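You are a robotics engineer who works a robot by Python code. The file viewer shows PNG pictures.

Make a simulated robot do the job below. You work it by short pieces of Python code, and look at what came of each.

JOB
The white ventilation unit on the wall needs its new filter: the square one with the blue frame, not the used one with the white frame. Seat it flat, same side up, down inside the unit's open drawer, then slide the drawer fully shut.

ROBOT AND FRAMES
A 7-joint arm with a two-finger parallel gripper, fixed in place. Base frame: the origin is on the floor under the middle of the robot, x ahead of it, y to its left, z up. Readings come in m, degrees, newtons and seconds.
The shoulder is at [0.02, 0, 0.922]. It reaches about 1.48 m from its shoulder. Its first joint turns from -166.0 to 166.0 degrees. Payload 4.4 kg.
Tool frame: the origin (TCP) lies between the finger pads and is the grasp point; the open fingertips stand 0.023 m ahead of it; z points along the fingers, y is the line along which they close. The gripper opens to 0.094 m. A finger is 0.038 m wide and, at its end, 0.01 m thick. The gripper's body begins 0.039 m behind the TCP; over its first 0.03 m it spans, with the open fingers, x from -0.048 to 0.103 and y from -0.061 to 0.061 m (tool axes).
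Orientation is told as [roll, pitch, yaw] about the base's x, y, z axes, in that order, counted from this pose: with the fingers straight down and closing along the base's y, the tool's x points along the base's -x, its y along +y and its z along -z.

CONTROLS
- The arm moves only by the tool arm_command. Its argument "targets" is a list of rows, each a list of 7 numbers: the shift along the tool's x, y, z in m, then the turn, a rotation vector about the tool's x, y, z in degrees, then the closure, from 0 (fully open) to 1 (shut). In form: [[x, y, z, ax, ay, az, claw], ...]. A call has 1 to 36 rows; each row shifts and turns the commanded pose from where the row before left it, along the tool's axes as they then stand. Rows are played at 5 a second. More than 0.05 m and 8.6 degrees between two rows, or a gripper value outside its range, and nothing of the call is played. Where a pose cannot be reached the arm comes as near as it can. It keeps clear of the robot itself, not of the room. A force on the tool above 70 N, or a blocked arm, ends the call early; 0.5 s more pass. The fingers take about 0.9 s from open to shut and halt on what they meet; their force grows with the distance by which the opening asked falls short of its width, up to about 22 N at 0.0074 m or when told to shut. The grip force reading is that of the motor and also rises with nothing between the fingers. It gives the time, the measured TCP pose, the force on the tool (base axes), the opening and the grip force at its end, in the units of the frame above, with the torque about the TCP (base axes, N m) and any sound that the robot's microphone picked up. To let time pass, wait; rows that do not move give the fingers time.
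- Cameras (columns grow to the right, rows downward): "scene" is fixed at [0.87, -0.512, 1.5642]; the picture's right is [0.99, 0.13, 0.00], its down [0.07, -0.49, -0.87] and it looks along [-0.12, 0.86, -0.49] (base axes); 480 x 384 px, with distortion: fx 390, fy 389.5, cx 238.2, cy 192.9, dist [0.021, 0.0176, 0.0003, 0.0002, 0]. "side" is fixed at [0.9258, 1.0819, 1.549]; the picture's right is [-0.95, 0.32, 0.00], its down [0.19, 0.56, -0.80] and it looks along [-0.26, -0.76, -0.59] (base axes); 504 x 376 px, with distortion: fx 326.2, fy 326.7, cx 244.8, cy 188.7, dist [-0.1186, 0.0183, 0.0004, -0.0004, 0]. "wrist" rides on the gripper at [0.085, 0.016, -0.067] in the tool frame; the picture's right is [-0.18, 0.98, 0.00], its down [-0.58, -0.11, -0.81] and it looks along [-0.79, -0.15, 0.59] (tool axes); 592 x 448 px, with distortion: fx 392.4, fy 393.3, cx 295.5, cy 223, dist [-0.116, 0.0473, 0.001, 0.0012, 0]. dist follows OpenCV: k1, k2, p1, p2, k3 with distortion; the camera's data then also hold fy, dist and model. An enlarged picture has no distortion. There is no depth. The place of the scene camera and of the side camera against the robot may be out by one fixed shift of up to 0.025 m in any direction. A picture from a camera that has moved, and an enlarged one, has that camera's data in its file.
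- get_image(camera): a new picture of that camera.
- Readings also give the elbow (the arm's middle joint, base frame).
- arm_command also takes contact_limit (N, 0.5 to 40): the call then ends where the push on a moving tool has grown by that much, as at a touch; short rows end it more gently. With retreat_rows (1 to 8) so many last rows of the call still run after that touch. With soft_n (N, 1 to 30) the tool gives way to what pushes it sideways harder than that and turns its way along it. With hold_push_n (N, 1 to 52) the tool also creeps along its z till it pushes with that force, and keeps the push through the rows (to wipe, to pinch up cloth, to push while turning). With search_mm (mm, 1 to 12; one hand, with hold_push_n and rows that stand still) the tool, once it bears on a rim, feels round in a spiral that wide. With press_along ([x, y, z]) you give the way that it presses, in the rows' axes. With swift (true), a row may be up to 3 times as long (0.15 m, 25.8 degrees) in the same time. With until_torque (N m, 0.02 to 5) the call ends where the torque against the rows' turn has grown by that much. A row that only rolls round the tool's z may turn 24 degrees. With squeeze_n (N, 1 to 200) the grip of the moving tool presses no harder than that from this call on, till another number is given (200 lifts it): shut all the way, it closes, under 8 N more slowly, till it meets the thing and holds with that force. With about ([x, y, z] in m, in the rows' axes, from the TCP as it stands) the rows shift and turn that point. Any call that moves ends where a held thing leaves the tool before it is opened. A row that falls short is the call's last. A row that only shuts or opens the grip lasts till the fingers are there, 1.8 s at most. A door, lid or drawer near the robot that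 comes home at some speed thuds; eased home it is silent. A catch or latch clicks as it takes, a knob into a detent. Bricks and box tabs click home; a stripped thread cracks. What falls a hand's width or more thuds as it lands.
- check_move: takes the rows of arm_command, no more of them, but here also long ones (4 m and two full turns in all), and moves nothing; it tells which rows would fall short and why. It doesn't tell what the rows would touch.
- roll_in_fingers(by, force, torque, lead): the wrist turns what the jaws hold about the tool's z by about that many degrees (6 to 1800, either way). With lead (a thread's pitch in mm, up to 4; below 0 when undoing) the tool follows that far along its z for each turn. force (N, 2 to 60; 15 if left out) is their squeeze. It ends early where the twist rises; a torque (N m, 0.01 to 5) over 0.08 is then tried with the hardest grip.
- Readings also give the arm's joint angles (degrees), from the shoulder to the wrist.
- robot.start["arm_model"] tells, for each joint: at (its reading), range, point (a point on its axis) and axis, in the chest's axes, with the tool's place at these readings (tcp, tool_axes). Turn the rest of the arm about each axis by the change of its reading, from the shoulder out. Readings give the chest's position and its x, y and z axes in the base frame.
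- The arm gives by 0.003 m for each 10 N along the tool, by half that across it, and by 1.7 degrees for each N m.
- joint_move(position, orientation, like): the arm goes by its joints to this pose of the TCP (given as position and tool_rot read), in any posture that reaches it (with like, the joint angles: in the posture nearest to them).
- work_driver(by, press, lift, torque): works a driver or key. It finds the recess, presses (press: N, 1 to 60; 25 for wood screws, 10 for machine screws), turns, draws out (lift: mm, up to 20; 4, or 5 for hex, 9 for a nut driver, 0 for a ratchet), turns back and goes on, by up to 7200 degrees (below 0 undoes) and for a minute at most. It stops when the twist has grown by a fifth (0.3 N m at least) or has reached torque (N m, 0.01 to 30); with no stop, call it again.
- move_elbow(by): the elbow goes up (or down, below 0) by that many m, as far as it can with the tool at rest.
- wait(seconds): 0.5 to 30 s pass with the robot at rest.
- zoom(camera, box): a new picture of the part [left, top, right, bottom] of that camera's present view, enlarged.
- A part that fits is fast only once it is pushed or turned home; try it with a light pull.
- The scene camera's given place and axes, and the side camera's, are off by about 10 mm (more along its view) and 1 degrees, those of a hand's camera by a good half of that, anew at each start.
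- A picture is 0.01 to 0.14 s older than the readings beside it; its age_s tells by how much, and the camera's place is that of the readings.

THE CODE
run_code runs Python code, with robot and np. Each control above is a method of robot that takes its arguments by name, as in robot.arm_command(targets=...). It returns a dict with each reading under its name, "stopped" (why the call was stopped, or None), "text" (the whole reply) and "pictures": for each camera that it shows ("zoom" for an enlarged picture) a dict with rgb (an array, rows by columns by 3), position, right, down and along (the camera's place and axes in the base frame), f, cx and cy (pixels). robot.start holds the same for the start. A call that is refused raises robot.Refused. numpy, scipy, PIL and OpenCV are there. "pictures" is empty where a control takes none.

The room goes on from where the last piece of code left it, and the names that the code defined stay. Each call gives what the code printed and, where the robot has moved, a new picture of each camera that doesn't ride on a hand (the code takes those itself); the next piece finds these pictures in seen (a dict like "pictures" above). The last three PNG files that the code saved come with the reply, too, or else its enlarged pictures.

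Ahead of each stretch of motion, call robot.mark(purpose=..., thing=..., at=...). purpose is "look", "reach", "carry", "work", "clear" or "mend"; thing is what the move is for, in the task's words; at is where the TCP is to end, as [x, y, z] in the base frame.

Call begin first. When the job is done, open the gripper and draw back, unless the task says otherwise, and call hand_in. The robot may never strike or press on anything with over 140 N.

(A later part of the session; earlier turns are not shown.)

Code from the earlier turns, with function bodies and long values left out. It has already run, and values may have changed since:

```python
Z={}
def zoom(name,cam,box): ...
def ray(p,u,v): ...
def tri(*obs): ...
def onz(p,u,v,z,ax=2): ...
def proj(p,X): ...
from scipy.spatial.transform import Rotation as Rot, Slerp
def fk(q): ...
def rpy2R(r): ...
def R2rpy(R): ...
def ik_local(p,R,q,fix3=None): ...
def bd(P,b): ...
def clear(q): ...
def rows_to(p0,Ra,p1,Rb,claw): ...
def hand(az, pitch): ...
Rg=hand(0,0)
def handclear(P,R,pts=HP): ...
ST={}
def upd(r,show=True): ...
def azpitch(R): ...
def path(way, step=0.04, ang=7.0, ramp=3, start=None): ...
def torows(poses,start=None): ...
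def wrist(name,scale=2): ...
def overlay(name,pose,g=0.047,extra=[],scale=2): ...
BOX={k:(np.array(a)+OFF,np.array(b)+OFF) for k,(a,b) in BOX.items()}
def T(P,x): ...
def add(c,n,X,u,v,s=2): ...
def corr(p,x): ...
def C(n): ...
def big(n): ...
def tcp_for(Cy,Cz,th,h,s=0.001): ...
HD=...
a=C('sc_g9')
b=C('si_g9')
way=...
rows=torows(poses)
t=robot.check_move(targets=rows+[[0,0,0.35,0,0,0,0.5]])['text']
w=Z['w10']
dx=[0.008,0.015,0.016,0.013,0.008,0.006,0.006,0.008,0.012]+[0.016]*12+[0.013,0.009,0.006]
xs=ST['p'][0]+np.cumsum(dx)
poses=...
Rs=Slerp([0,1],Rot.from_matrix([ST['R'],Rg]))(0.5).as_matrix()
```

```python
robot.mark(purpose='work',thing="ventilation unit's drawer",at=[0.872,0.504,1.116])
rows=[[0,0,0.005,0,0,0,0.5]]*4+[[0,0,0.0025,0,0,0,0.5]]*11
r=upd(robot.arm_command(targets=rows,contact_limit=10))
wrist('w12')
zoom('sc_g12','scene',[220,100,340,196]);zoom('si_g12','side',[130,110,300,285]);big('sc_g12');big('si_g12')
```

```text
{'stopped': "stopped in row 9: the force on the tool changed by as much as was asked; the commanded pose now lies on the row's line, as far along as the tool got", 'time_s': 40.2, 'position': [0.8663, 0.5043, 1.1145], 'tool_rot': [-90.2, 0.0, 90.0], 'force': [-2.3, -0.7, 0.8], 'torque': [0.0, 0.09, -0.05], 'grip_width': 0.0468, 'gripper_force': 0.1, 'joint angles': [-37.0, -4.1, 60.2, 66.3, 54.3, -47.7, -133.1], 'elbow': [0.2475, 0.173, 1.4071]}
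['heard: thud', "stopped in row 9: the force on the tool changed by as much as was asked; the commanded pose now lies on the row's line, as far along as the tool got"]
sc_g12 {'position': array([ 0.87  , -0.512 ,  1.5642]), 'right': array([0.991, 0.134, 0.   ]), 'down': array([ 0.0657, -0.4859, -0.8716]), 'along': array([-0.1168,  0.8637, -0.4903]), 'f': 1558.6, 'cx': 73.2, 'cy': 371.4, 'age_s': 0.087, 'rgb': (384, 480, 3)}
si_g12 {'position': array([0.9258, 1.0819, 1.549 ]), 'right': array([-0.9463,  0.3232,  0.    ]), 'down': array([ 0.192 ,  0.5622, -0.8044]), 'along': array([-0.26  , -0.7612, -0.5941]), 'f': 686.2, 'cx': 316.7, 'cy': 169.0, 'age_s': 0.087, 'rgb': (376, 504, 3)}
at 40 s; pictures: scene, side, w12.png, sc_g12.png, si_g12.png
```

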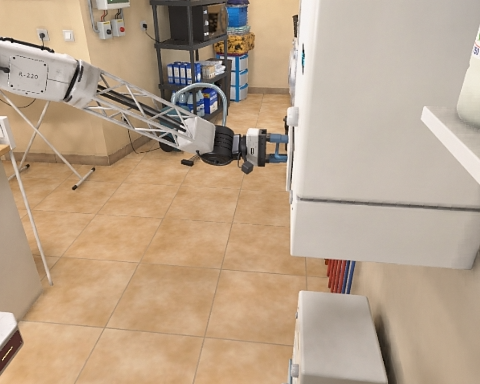

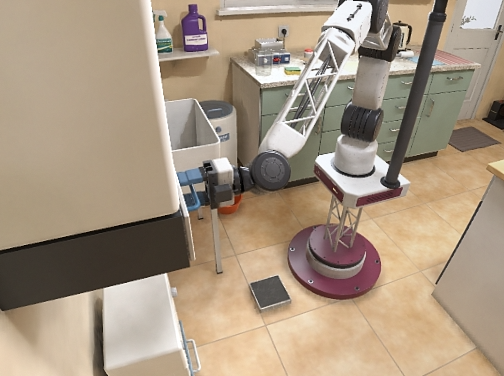

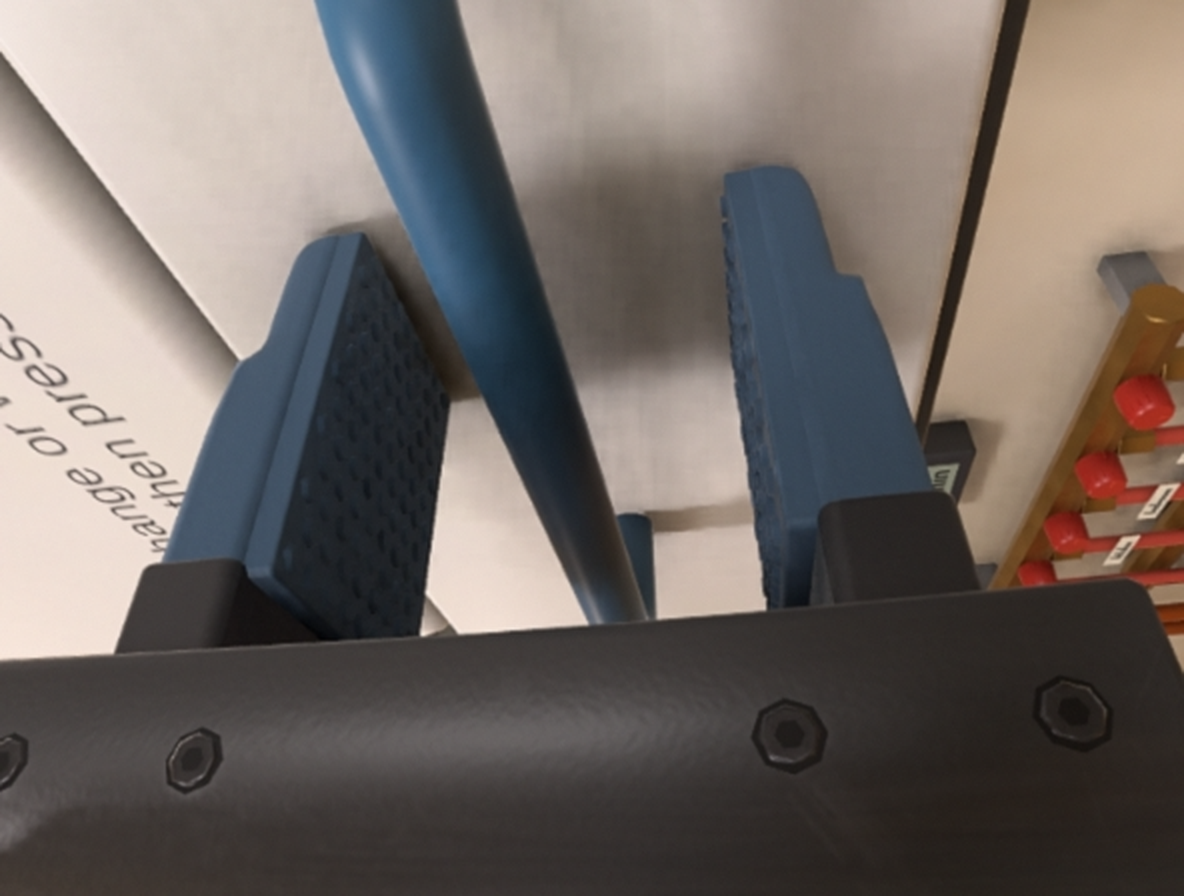

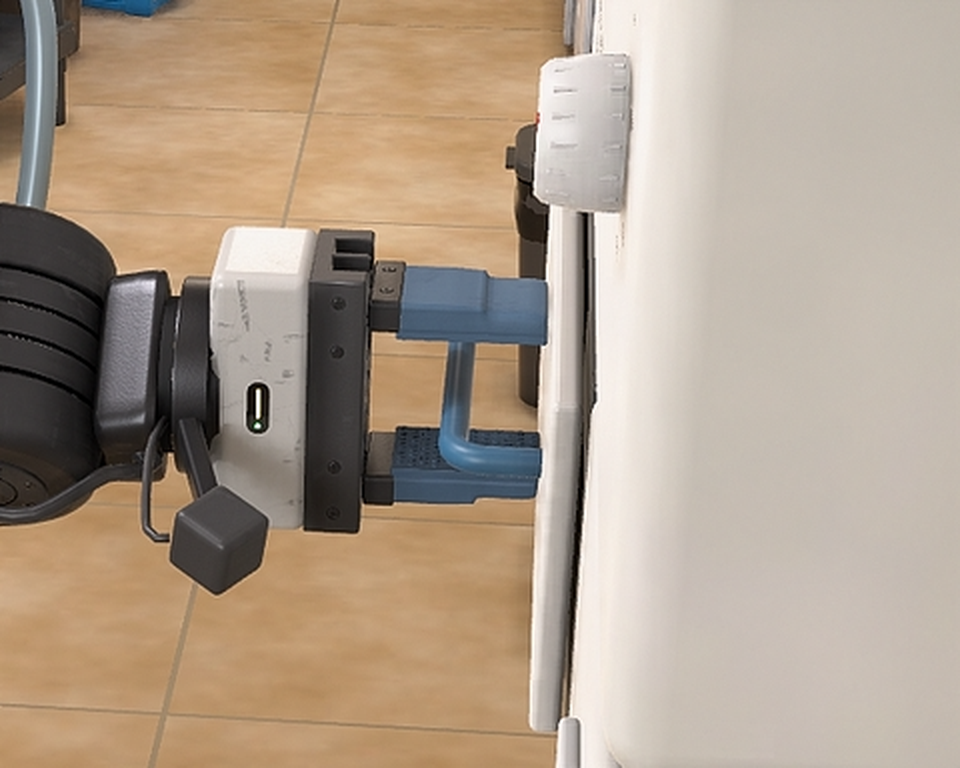

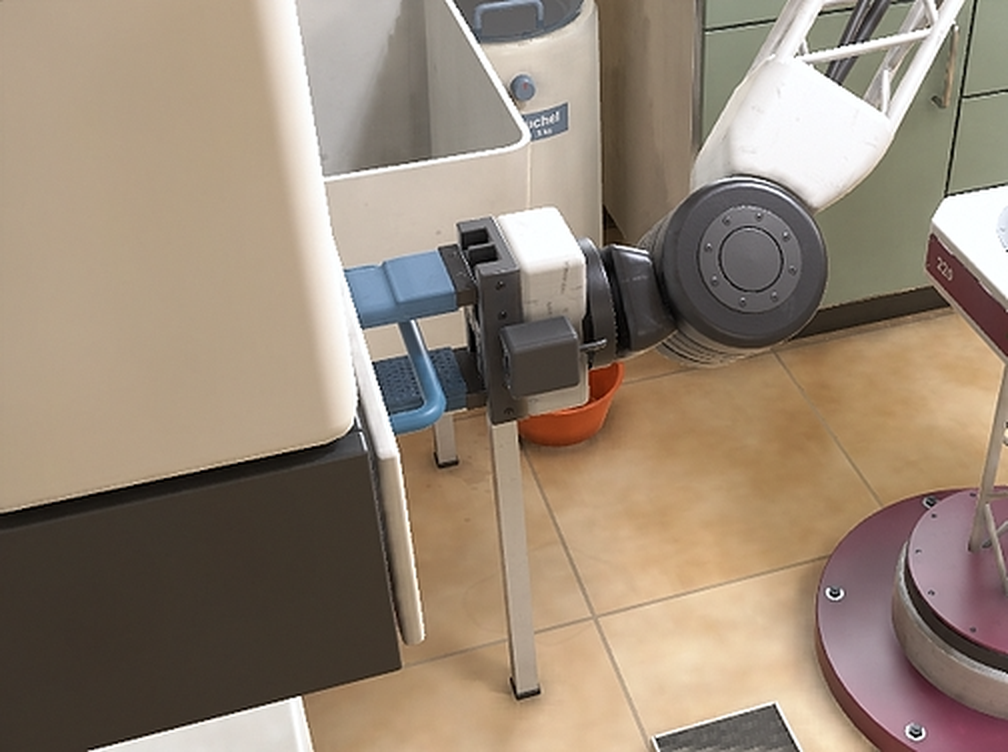

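```python
zoom('si_e','side',[155,205,239,272]);big('si_e');zoom('sc_e','scene',[250,140,330,204]);big('sc_e')
b=C('si_g12');b1=C('si_g11')
print('panel',onz(b,423/2,641/2,0.6547,1),onz(b,405/2,643/2,0.6547,1),'housing',onz(b,402/2,667/2,1.05),onz(b,402/2,667/2,1.045),'tray front before',onz(b1,432/2,597/2,0.638,1),'panel before',onz(b1,481/2,624/2,0.6547,1))
```

```text
si_e {'position': array([0.9258, 1.0819, 1.549 ]), 'right': array([-0.9463,  0.3232,  0.    ]), 'down': array([ 0.192 ,  0.5622, -0.8044]), 'along': array([-0.26  , -0.7612, -0.5941]), 'f': 1798.3, 'cx': 519.4, 'cy': -89.7, 'age_s': 0.087, 'rgb': (376, 504, 3)}
sc_e {'position': array([ 0.87  , -0.512 ,  1.5642]), 'right': array([0.991, 0.134, 0.   ]), 'down': array([ 0.0657, -0.4859, -0.8716]), 'along': array([-0.1168,  0.8637, -0.4903]), 'f': 2336.1, 'cx': -69.9, 'cy': 317.2, 'age_s': 0.087, 'rgb': (384, 480, 3)}
panel [0.8864 0.6547 1.0591] [0.8943 0.6547 1.0607] housing [0.8976 0.6584 1.05  ] [0.8973 0.6541 1.045 ] tray front before [0.8781 0.638  1.0673] panel before [0.8599 0.6547 1.0605]
at 40 s; pictures: si_e.png, sc_e.png
```

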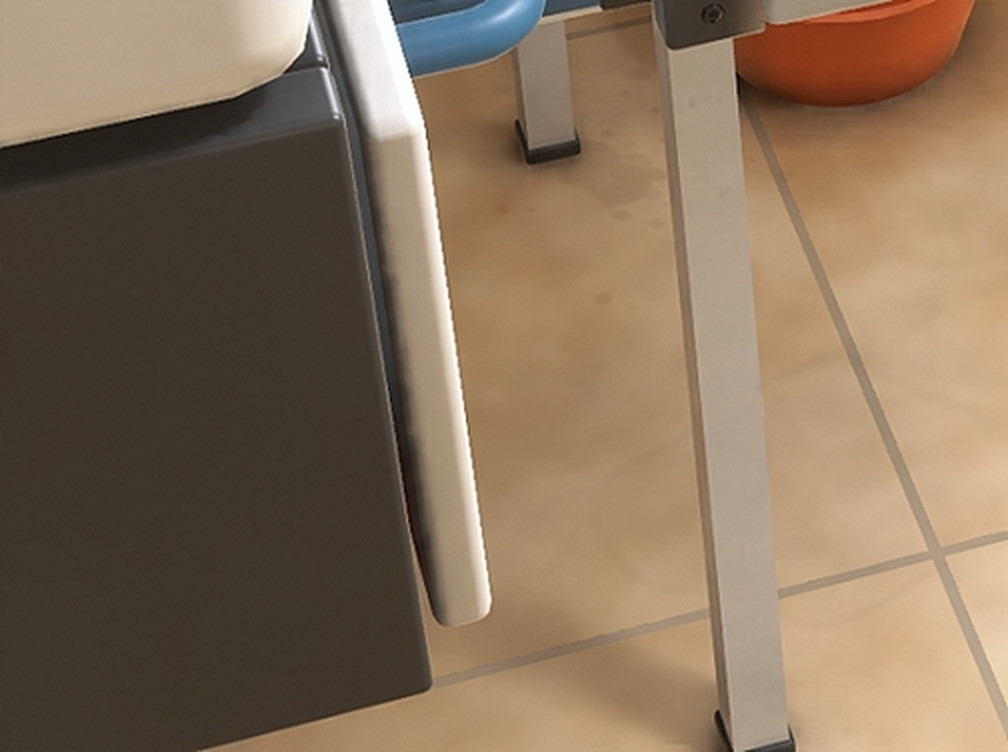

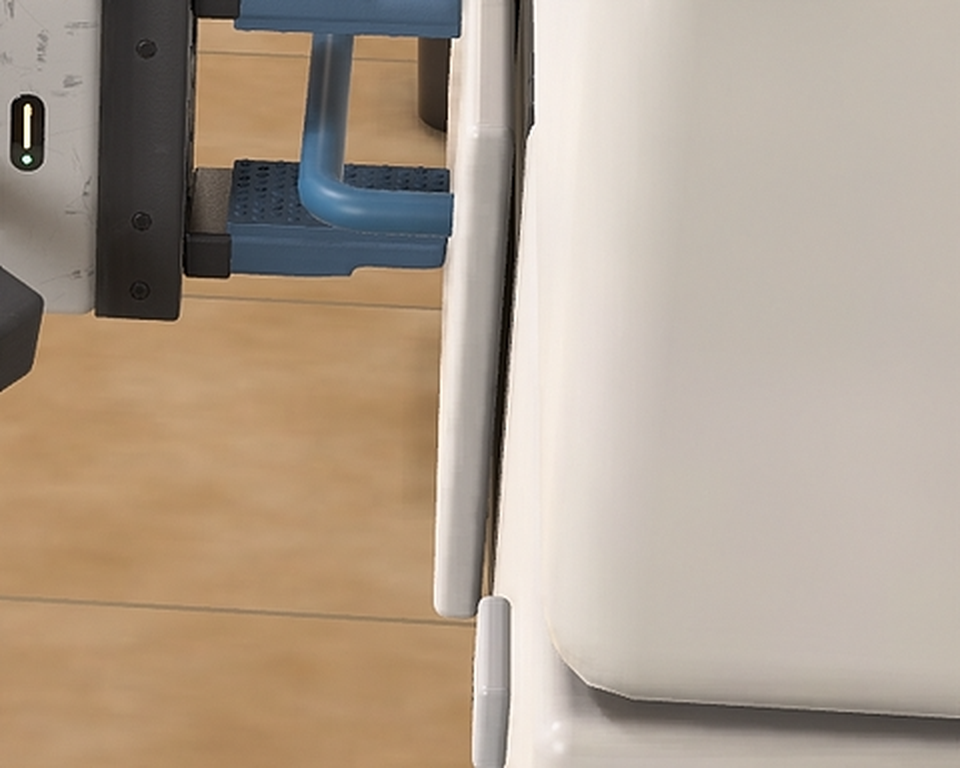

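```python
robot.mark(purpose='clear',thing="ventilation unit's drawer",at=[0.716,0.504,1.114])
rows=[[0,0,-d,0,0,0,c] for d,c in [(0.008,0.5),(0.018,0.5),(0.028,0.35),(0.034,0.15),(0.03,0),(0.021,0),(0.011,0)]]
r=upd(robot.arm_command(targets=rows));ST['claw']=0
wrist('w13')
zoom('si_e2','side',[155,205,239,272]);big('si_e2');zoom('sc_e2','scene',[250,140,330,204]);big('sc_e2')
```

```text
{'stopped': None, 'time_s': 42.0, 'position': [0.7149, 0.5025, 1.1159], 'tool_rot': [-90.2, -0.2, 90.2], 'force': [-0.4, 0.3, 0.4], 'torque': [0.01, 0.04, 0.01], 'grip_width': 0.094, 'gripper_force': 0.1, 'joint angles': [-44.1, -15.1, 61.5, 80.0, 58.1, -54.7, -132.9], 'elbow': [0.1588, 0.1339, 1.4475]}
[]
si_e2 {'position': array([0.9258, 1.0819, 1.549 ]), 'right': array([-0.9463,  0.3232,  0.    ]), 'down': array([ 0.192 ,  0.5622, -0.8044]), 'along': array([-0.26  , -0.7612, -0.5941]), 'f': 1798.3, 'cx': 519.4, 'cy': -89.7, 'age_s': 0.09, 'rgb': (376, 504, 3)}
sc_e2 {'position': array([ 0.87  , -0.512 ,  1.5642]), 'right': array([0.991, 0.134, 0.   ]), 'down': array([ 0.0657, -0.4859, -0.8716]), 'along': array([-0.1168,  0.8637, -0.4903]), 'f': 2336.1, 'cx': -69.9, 'cy': 317.2, 'age_s': 0.091, 'rgb': (384, 480, 3)}
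at 42 s; pictures: scene, side, w13.png, si_e2.png, sc_e2.png
```

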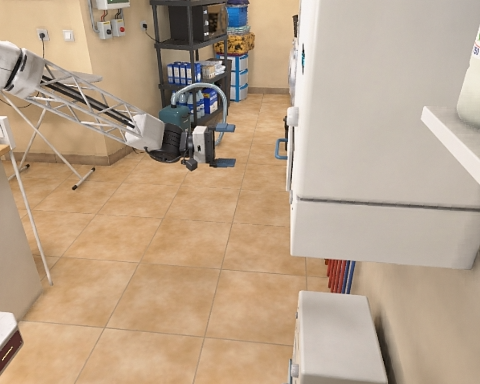

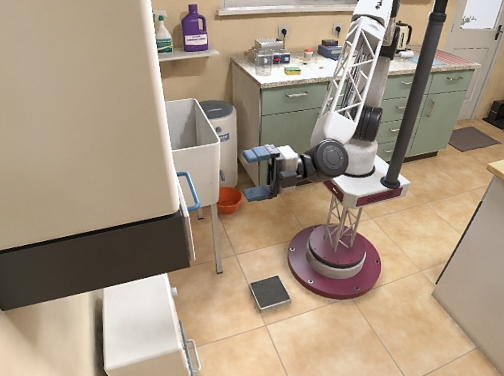

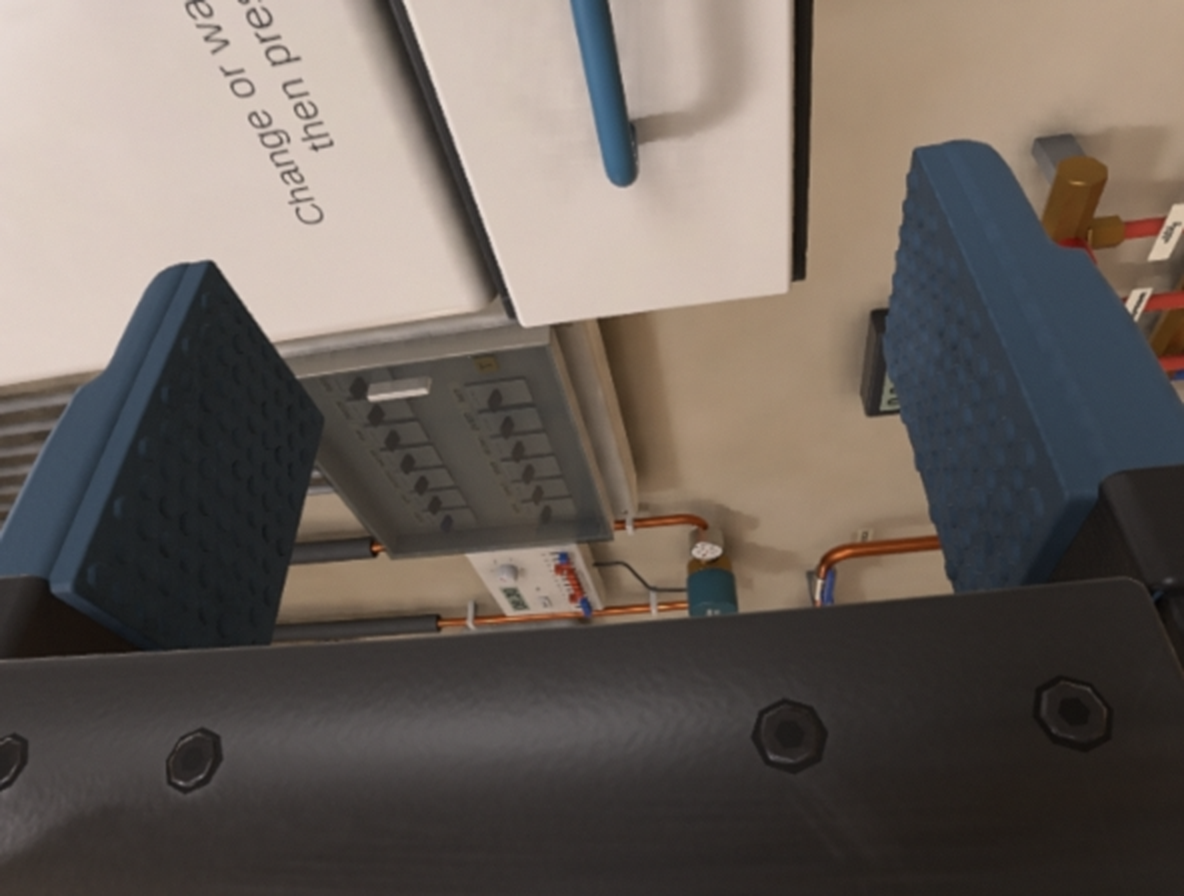

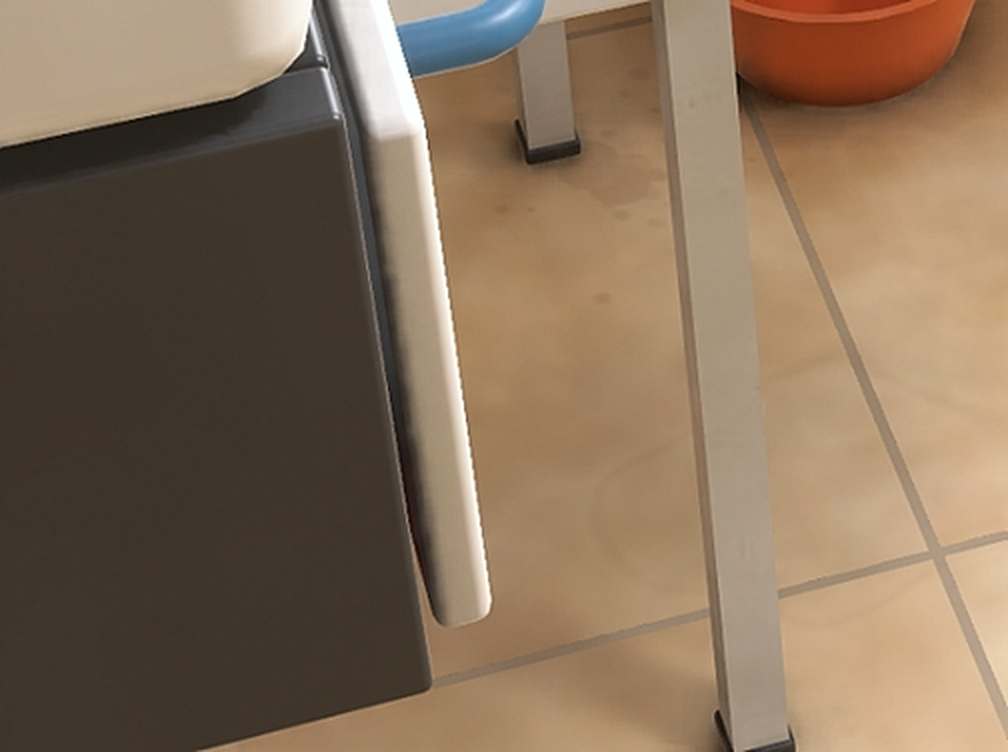

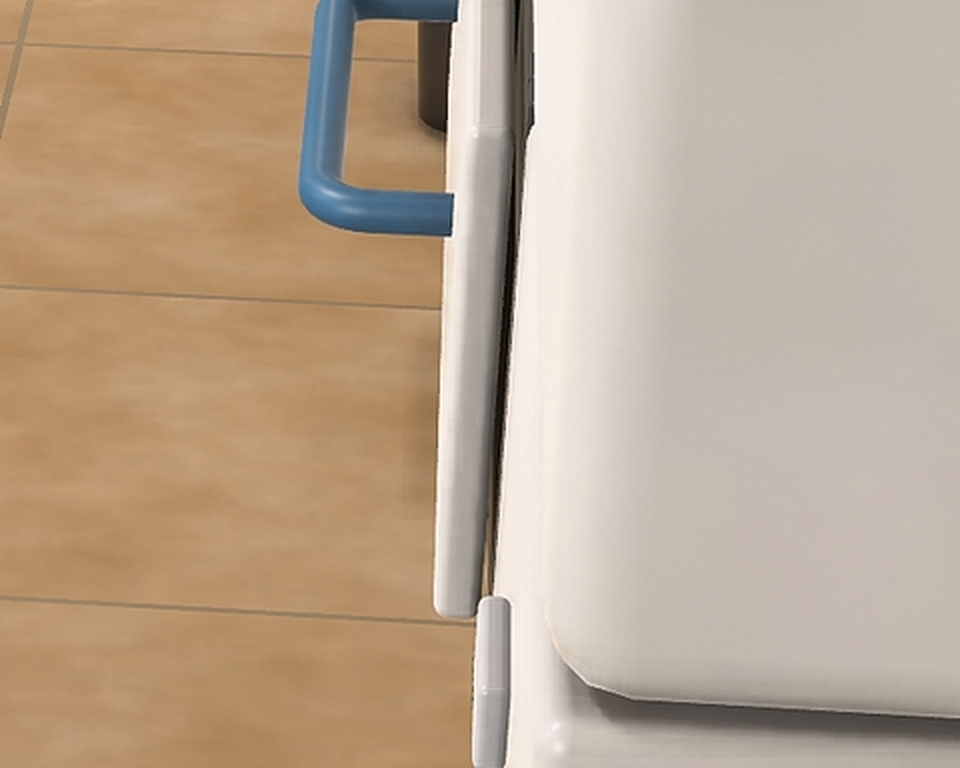

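Request:
hand_in()

```text
Handed in.
```

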